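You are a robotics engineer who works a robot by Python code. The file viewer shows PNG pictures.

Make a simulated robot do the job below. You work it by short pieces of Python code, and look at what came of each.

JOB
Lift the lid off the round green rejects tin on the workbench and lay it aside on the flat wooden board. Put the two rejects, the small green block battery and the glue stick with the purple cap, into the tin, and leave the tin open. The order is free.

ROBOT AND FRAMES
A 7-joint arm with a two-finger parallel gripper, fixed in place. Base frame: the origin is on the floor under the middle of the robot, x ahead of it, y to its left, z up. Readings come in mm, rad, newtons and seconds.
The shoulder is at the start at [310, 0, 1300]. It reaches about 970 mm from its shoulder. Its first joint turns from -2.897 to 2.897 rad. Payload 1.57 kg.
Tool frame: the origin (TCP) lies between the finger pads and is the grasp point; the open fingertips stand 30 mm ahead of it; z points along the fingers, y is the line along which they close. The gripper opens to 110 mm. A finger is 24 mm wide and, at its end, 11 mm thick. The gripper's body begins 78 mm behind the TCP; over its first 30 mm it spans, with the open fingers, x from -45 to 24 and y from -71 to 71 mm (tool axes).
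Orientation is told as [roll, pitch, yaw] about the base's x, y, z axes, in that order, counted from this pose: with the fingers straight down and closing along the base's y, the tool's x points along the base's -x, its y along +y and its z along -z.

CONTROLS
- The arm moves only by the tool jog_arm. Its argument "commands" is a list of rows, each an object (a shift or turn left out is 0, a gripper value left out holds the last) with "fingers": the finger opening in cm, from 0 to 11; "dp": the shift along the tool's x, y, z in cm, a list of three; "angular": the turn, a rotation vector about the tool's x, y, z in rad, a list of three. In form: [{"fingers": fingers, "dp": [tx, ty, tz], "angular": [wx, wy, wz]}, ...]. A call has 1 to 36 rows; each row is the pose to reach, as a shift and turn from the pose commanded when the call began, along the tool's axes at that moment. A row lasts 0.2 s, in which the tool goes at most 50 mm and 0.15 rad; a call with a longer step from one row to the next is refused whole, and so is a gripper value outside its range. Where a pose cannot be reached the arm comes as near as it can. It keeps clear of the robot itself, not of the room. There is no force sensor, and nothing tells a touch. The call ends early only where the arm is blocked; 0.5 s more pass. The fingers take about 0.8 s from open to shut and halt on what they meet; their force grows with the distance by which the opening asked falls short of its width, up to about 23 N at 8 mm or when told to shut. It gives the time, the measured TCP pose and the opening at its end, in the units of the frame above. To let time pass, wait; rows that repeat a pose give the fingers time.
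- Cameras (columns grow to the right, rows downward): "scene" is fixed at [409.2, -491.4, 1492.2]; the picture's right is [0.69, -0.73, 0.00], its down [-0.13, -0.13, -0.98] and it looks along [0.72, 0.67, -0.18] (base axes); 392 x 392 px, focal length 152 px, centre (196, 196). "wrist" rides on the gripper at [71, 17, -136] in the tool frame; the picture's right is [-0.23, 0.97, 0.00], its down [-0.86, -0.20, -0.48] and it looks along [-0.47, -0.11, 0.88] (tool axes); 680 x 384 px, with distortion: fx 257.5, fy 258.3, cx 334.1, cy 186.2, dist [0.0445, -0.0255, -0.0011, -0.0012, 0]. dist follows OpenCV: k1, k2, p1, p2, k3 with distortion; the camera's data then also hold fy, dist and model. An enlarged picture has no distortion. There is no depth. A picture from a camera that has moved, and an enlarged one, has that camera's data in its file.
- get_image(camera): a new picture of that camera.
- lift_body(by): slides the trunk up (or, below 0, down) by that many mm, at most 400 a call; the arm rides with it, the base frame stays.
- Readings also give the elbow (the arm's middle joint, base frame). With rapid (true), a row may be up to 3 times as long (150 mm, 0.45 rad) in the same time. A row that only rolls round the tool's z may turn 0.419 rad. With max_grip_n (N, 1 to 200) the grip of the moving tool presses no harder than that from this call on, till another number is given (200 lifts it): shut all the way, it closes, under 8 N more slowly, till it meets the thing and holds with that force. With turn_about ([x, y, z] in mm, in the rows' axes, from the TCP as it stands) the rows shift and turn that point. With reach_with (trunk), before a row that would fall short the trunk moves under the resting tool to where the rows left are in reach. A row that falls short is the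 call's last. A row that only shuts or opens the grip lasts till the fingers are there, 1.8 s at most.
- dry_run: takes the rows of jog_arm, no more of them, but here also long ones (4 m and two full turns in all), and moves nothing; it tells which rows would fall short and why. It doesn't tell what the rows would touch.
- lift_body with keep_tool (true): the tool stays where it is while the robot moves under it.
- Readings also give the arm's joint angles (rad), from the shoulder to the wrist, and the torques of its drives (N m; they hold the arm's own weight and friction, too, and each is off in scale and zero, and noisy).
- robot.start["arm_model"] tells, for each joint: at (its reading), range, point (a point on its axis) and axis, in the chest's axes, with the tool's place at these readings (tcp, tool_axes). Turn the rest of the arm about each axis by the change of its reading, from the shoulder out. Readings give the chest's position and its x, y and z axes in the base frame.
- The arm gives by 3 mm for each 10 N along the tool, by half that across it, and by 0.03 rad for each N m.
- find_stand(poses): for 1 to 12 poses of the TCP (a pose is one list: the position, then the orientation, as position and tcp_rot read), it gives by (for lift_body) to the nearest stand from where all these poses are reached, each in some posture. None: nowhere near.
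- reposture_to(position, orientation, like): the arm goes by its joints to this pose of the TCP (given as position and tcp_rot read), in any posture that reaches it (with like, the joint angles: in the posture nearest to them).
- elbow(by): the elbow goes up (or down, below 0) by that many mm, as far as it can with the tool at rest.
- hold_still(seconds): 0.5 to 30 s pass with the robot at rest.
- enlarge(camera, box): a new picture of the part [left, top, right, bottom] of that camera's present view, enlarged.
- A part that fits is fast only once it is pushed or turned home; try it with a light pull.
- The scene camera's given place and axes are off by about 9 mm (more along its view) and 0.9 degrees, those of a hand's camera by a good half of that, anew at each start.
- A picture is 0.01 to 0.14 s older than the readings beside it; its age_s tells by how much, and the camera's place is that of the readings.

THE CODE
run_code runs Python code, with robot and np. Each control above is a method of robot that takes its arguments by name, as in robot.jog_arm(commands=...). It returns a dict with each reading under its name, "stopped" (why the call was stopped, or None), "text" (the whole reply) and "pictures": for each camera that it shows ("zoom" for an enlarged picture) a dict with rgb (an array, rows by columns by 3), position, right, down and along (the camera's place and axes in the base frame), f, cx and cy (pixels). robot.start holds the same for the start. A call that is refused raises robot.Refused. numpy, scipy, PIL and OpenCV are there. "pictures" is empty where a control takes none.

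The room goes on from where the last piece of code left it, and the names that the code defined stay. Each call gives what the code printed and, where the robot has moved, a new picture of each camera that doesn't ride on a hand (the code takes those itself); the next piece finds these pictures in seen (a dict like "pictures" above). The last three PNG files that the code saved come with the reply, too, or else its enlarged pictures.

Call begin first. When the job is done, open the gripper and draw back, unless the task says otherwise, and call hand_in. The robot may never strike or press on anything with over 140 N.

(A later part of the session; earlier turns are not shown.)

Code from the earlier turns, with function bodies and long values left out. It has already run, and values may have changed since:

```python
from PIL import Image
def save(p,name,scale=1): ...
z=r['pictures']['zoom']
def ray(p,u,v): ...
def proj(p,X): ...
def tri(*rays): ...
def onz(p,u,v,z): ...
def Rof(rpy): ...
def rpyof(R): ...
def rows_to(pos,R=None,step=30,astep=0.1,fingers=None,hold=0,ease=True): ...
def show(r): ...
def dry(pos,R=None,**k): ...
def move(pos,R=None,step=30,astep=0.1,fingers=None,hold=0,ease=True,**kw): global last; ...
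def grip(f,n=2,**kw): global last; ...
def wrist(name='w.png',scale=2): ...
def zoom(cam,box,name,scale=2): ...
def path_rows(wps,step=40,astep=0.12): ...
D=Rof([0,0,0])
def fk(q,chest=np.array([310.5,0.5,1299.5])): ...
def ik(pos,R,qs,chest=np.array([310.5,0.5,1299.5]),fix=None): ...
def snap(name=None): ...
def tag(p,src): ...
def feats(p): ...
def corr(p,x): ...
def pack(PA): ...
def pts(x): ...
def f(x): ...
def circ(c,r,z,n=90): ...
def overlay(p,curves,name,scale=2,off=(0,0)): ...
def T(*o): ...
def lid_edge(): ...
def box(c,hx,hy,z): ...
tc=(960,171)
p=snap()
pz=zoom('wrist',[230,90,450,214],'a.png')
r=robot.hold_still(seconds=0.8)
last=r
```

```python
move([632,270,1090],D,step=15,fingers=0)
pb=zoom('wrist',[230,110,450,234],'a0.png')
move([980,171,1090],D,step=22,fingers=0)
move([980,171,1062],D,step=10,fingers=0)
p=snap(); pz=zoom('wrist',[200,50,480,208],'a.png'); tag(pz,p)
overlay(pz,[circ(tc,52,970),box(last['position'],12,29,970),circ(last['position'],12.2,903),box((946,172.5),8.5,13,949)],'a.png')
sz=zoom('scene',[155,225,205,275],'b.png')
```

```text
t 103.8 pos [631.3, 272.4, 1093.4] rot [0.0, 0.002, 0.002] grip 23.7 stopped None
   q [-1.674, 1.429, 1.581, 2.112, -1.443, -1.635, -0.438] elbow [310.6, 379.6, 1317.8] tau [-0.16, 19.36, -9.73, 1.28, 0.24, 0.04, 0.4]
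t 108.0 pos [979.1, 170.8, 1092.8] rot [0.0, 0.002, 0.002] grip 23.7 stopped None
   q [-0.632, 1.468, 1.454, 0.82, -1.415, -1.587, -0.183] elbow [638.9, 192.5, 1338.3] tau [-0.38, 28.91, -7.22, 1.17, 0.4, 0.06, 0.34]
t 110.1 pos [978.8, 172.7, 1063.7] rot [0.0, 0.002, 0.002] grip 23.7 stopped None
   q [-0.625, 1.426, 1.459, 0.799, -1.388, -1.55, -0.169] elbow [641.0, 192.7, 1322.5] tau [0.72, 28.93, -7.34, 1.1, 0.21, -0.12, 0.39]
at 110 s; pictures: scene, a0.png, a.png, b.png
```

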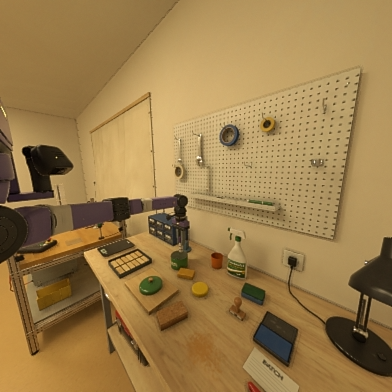

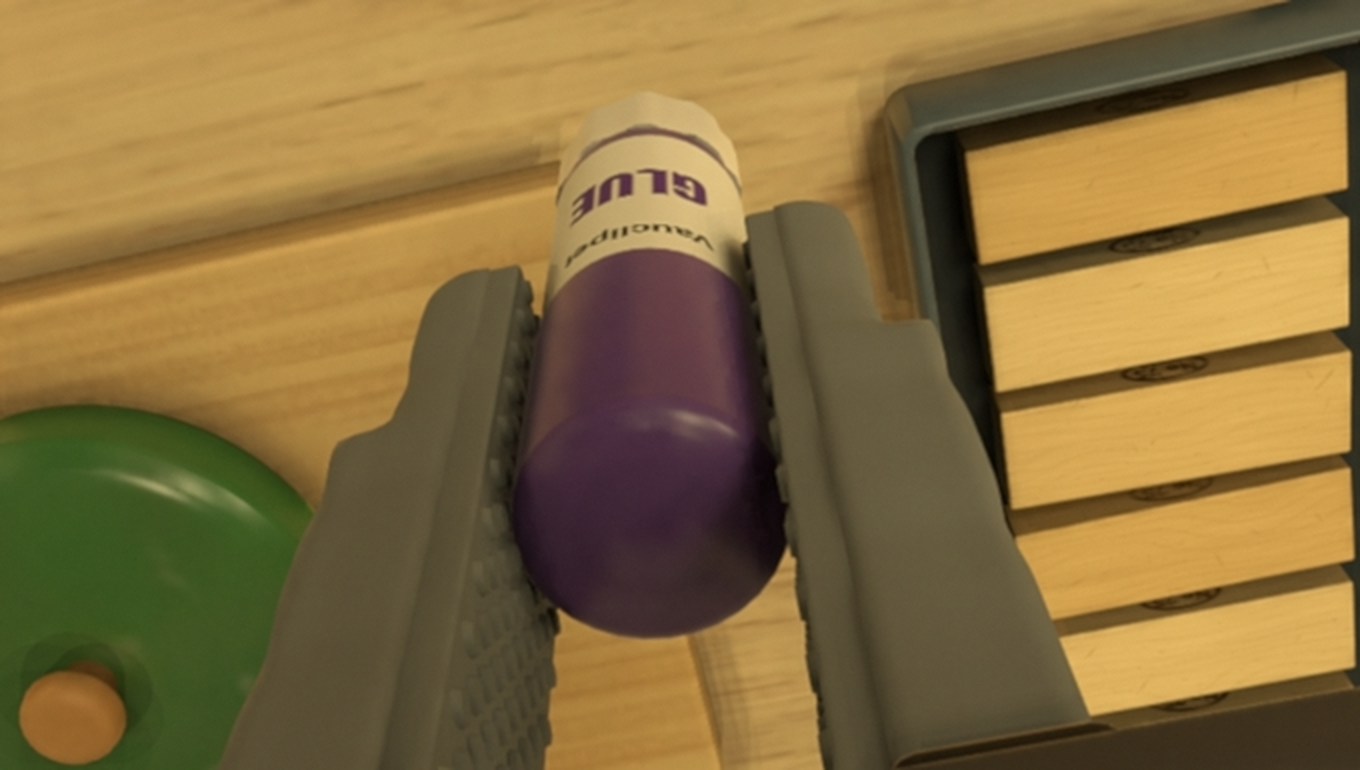

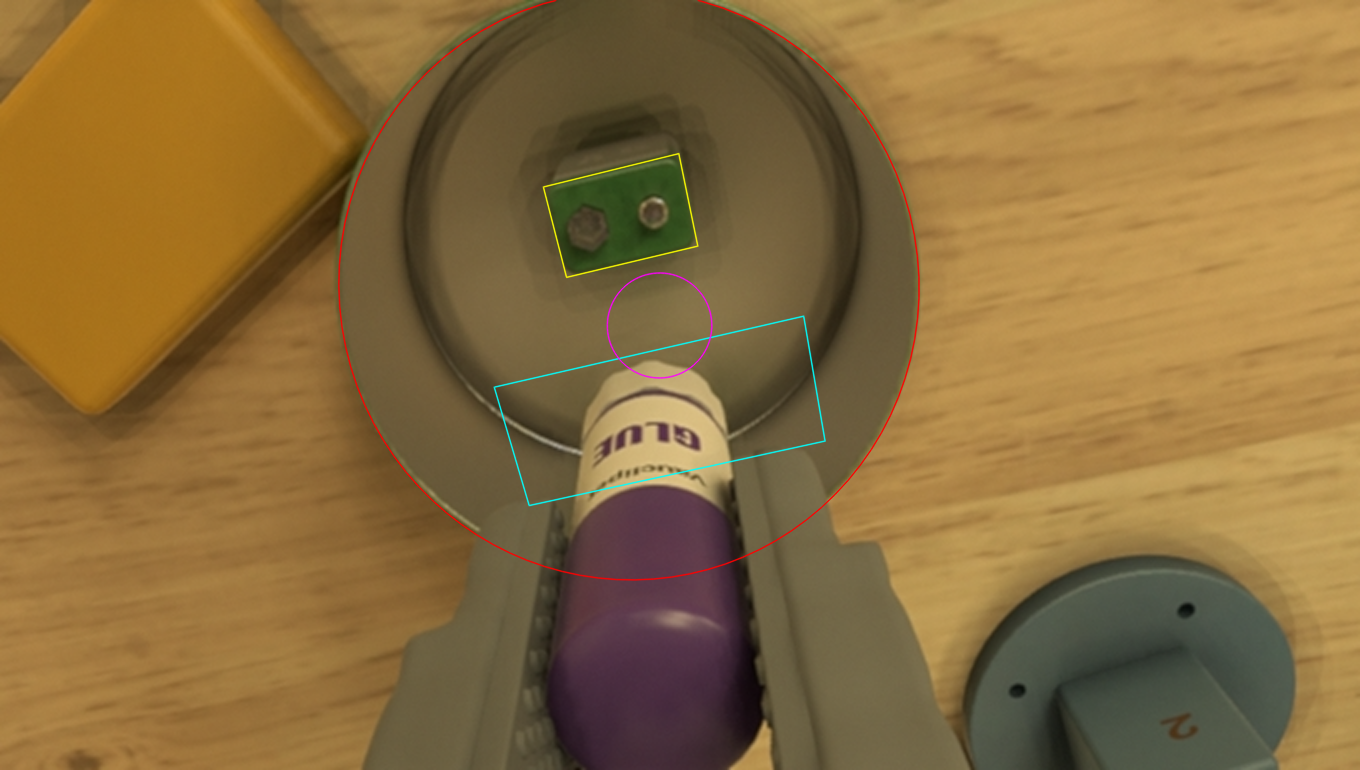

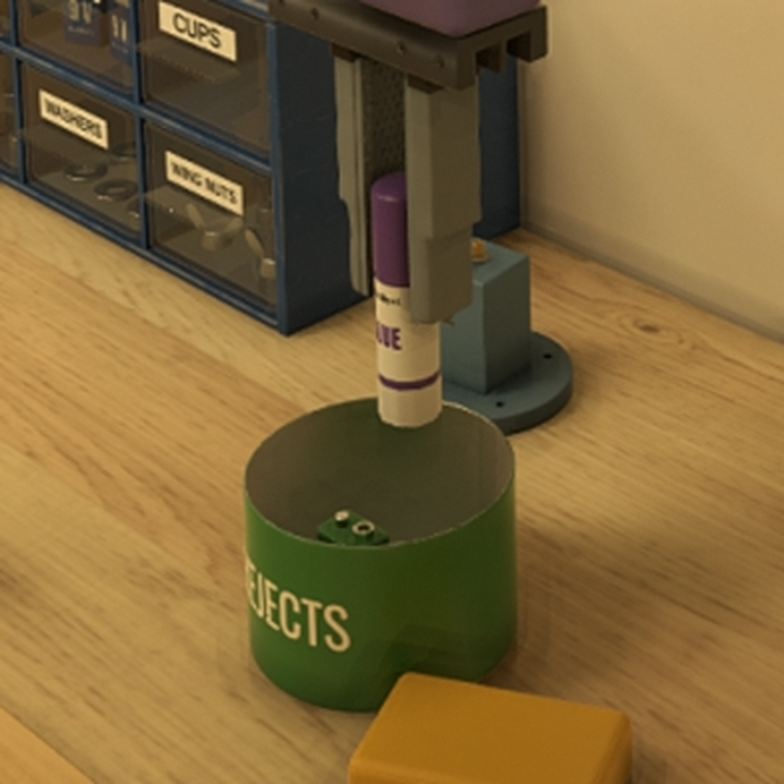

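```python
move([980.5,170.5,989],D,step=10,fingers=0)
t0=last['joint torques'][1]
for zz in (985,982.5,980.5,978.5,976.5):
    move([980.5,170.5,zz],D,step=4,hold=2,fingers=0)
    if last['joint torques'][1]<t0-1.5: print('contact'); break
p=snap(); pz=zoom('wrist',[200,70,480,228],'a.png'); tag(pz,p)
sz=zoom('scene',[155,225,205,275],'b.png')
```

```text
t 112.4 pos [978.6, 172.3, 991.0] rot [0.0, 0.002, 0.002] grip 23.7 stopped None
   q [-0.576, 1.326, 1.459, 0.681, -1.33, -1.452, -0.108] elbow [642.1, 167.2, 1282.4] tau [0.23, 28.96, -6.07, 1.96, 0.36, 0.06, 0.34]
t 113.1 pos [979.0, 172.3, 985.9] rot [0.0, 0.002, 0.002] grip 23.7 stopped None
   q [-0.571, 1.321, 1.457, 0.672, -1.326, -1.445, -0.103] elbow [641.0, 168.7, 1282.9] tau [-0.03, 28.8, -5.97, 1.96, 0.36, -0.02, 0.33]
t 113.8 pos [979.7, 172.5, 983.3] rot [0.0, 0.002, 0.002] grip 23.7 stopped None
   q [-0.567, 1.318, 1.457, 0.665, -1.326, -1.442, -0.099] elbow [642.5, 164.7, 1283.9] tau [-0.02, 28.51, -6.15, 1.87, 0.36, -0.03, 0.34]
t 114.5 pos [979.0, 172.4, 982.8] rot [0.0, 0.002, 0.002] grip 23.7 stopped None
   q [-0.565, 1.316, 1.457, 0.66, -1.325, -1.438, -0.098] elbow [642.6, 167.3, 1277.5] tau [0.03, 28.86, -5.97, 1.7, 0.31, -0.01, 0.35]
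t 115.2 pos [978.2, 171.8, 982.1] rot [0.0, 0.002, 0.002] grip 23.7 stopped None
   q [-0.562, 1.316, 1.457, 0.654, -1.325, -1.438, -0.094] elbow [642.6, 167.3, 1277.5] tau [0.32, 26.85, -5.44, 1.84, 0.24, 0.07, 0.32]
contact
at 115 s; pictures: scene, a.png, b.png
```

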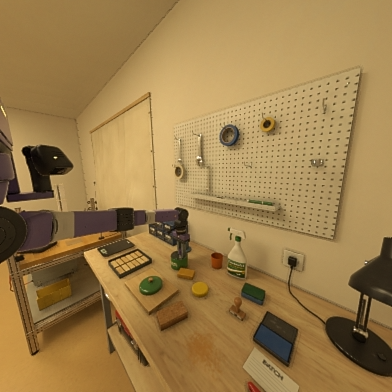

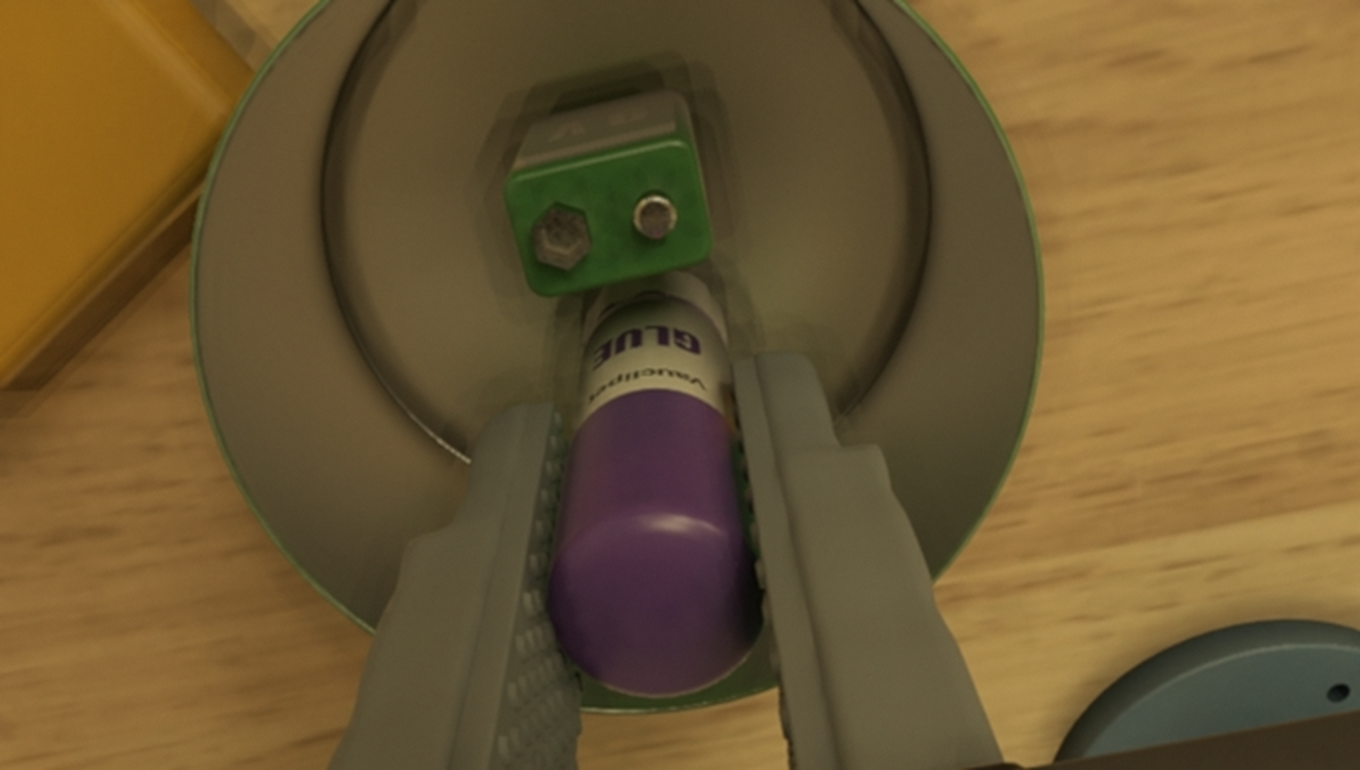

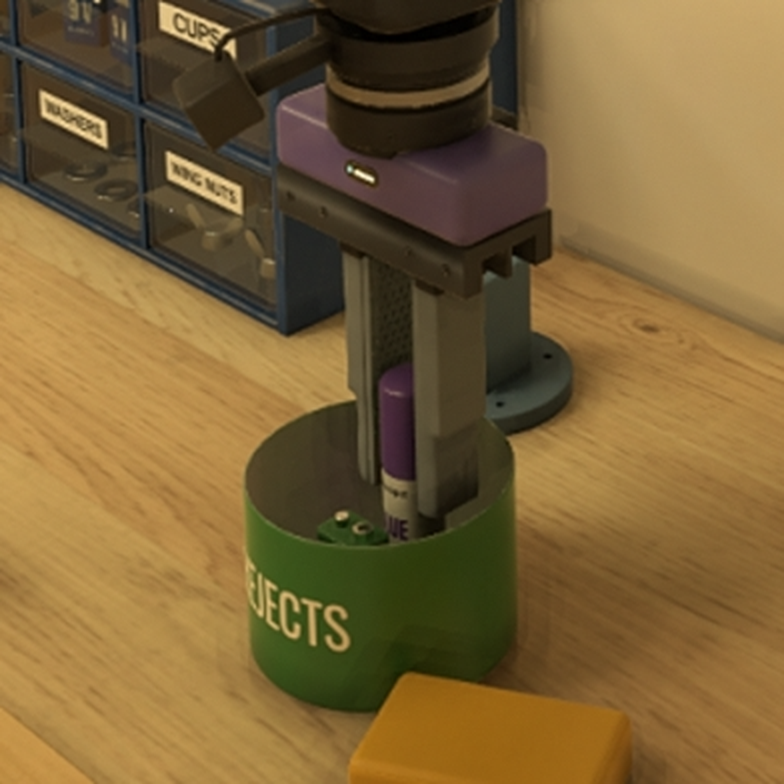

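```python
move([980.5,170.5,980],D,hold=1,fingers=0)
grip(3.8,n=5)
r=robot.hold_still(seconds=0.6); last=r; show(r)
pz=zoom('wrist',[200,70,480,228],'a0.png')
move([980.5,170.5,1045],D,step=8,fingers=3.8)
move([980.5,170.5,1100],D,step=20,fingers=3.8)
p=snap(); pz=zoom('wrist',[200,40,480,198],'a.png'); tag(pz,p)
sz=zoom('scene',[155,225,205,275],'b.png')
```

```text
t 115.9 pos [980.0, 171.2, 982.8] rot [0.0, 0.002, 0.002] grip 23.7 stopped None
   q [-0.567, 1.314, 1.456, 0.66, -1.323, -1.44, -0.098] elbow [641.8, 164.6, 1282.3] tau [-0.09, 28.4, -6.25, 1.84, 0.26, 0.01, 0.42]
t 117.3 pos [980.1, 171.1, 983.1] rot [0.0, 0.002, 0.002] grip 38.0 stopped None
   q [-0.565, 1.316, 1.456, 0.658, -1.323, -1.44, -0.096] elbow [641.8, 164.6, 1282.3] tau [0.01, 28.48, -5.99, 1.63, 0.28, -0.01, 0.38]
t 117.9 pos [980.1, 171.1, 983.1] rot [0.0, 0.002, 0.002] grip 38.0 stopped None
   q [-0.565, 1.316, 1.456, 0.658, -1.323, -1.44, -0.096] elbow [641.8, 164.6, 1282.3] tau [0.26, 28.56, -5.91, 1.59, 0.3, 0.01, 0.36]
t 120.6 pos [981.0, 172.6, 1047.0] rot [0.0, 0.002, 0.002] grip 38.0 stopped None
   q [-0.611, 1.4, 1.452, 0.77, -1.367, -1.531, -0.154] elbow [642.0, 185.1, 1317.2] tau [0.61, 29.2, -6.88, 1.19, 0.25, -0.14, 0.43]
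t 122.2 pos [981.4, 171.1, 1103.2] rot [0.0, 0.002, 0.002] grip 38.0 stopped None
   q [-0.628, 1.496, 1.464, 0.812, -1.443, -1.597, -0.178] elbow [638.1, 191.9, 1342.9] tau [-0.27, 28.25, -7.0, 0.88, 0.41, -0.1, 0.33]
at 122 s; pictures: scene, a0.png, a.png, b.png
```

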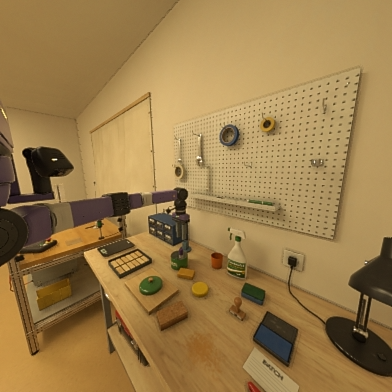

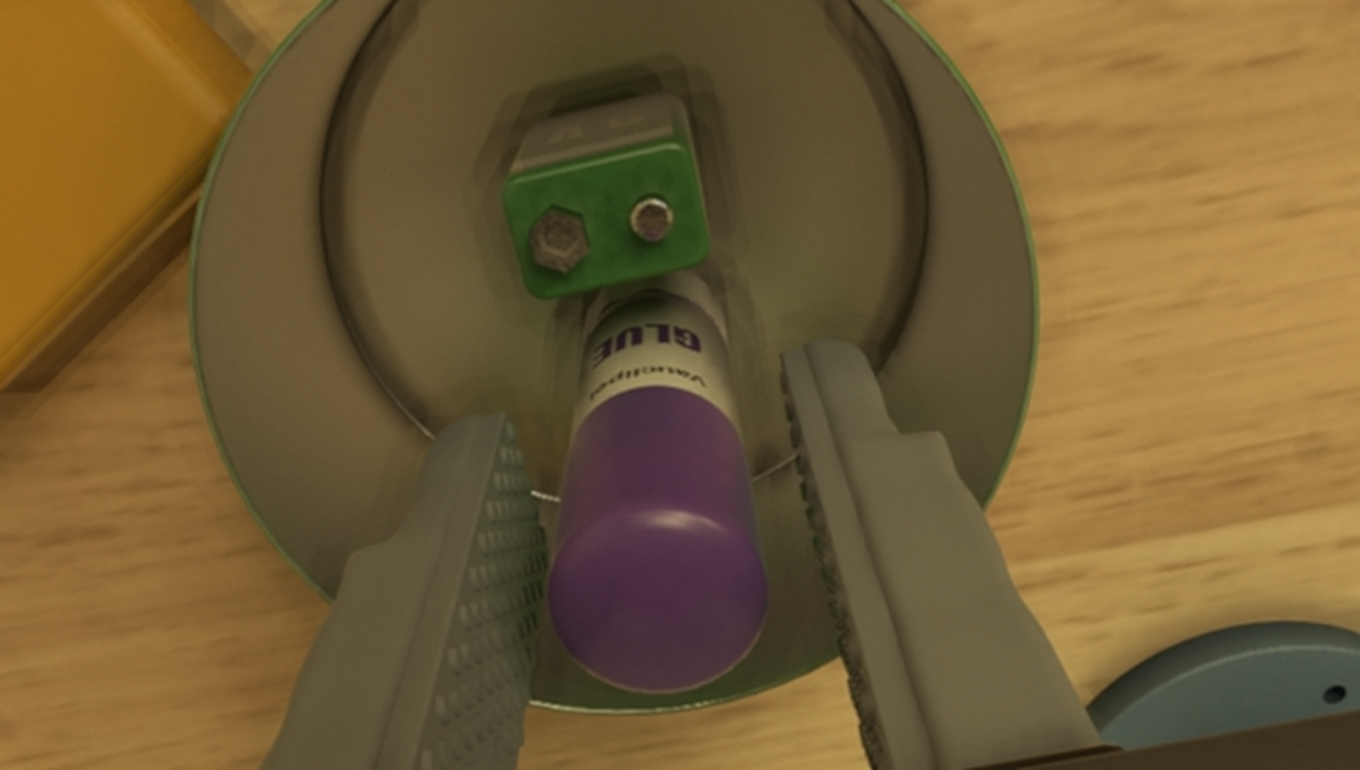

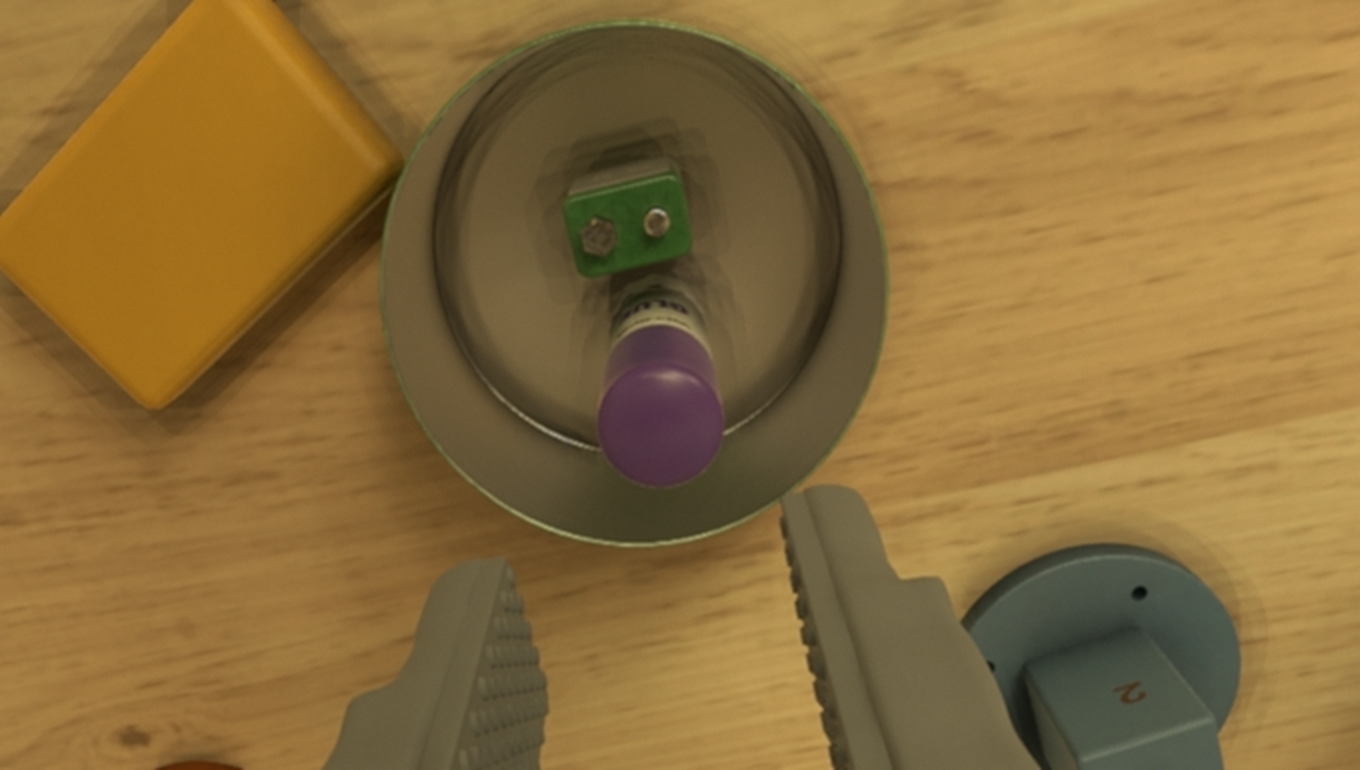

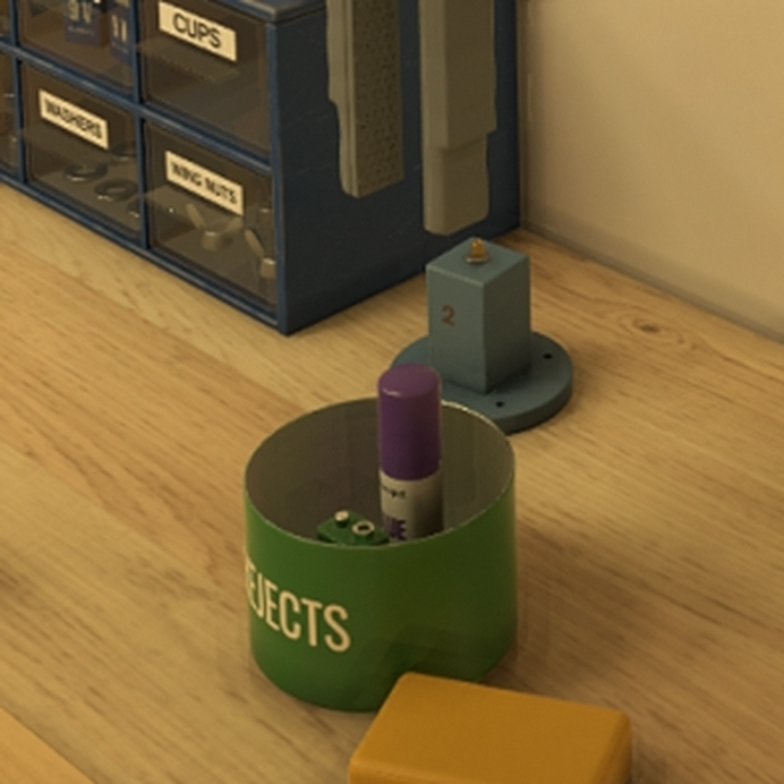

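```python
print(robot.dry_run(commands=path_rows([([900,100,1160],D),([760,-30,1200],D)]))['text'])
move([900,100,1160],D,fingers=11)
move([760,-30,1200],D,fingers=11)
r=robot.hold_still(seconds=2); show(r)
zf=zoom('scene',[90,200,260,370],'b.png',2)
Image.fromarray(np.hstack([z['rgb'],zf['rgb']])).resize((1568,784),Image.LANCZOS).save('b.png')
sz=zoom('scene',[115,232,205,322],'c.png')
```

```text
every row is in reach
t 124.1 pos [900.0, 101.6, 1162.4] rot [0.001, 0.001, 0.002] grip 110.0 stopped None
   q [-0.812, 1.497, 1.372, 1.407, -1.463, -1.756, -0.581] elbow [601.8, 251.2, 1348.5] tau [0.64, 25.48, -9.99, 0.71, 0.21, -0.12, 0.41]
t 126.5 pos [758.3, -27.9, 1202.7] rot [0.001, 0.001, 0.002] grip 110.0 stopped None
   q [-0.82, 1.504, 1.285, 1.995, -1.627, -1.862, -1.175] elbow [595.9, 256.5, 1347.6] tau [0.08, 20.22, -9.48, -0.46, 0.38, 0.06, 0.4]
t 128.5 pos [758.4, -27.8, 1202.7] rot [0.001, 0.001, 0.002] grip 110.0 stopped None
   q [-0.82, 1.504, 1.283, 1.993, -1.627, -1.862, -1.175] elbow [595.9, 256.5, 1347.6] tau [0.24, 20.68, -9.39, -0.32, 0.28, -0.02, 0.36]
at 129 s; pictures: scene, b.png, c.png
```

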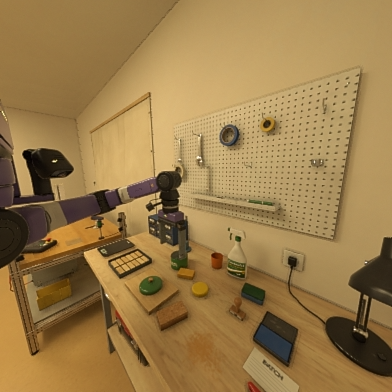

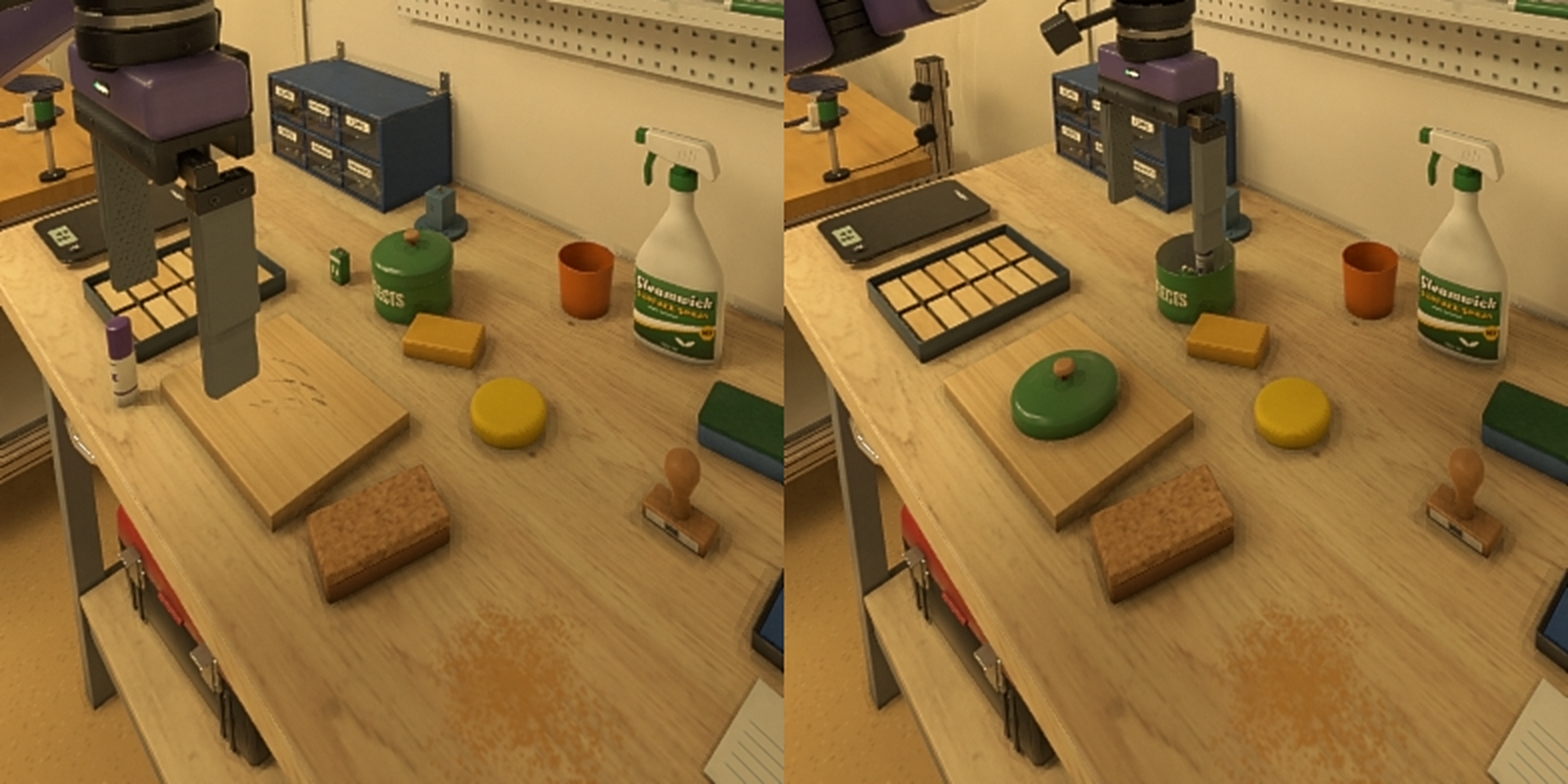

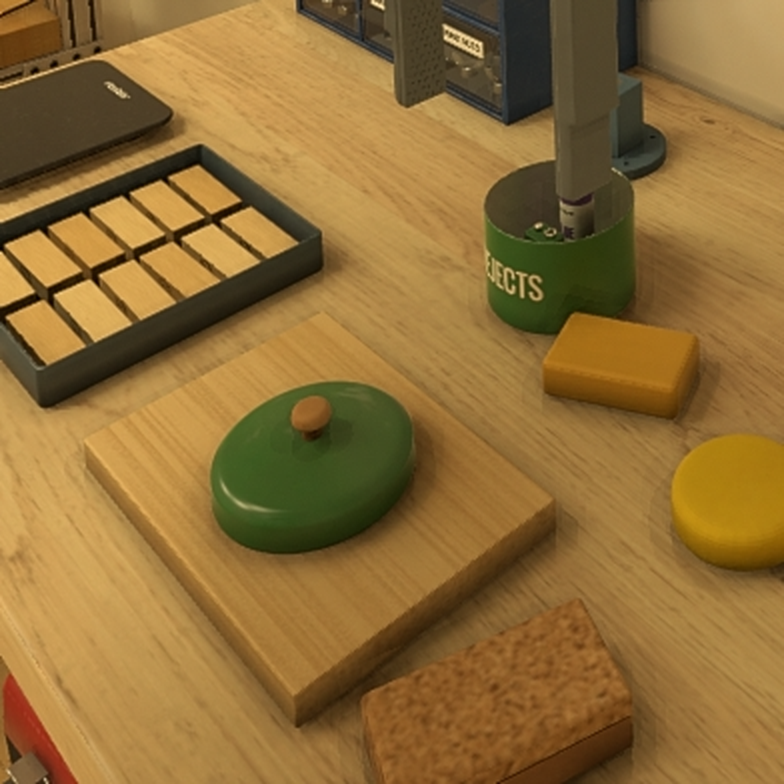

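Request:
hand_in()

```text
Handed in.
```

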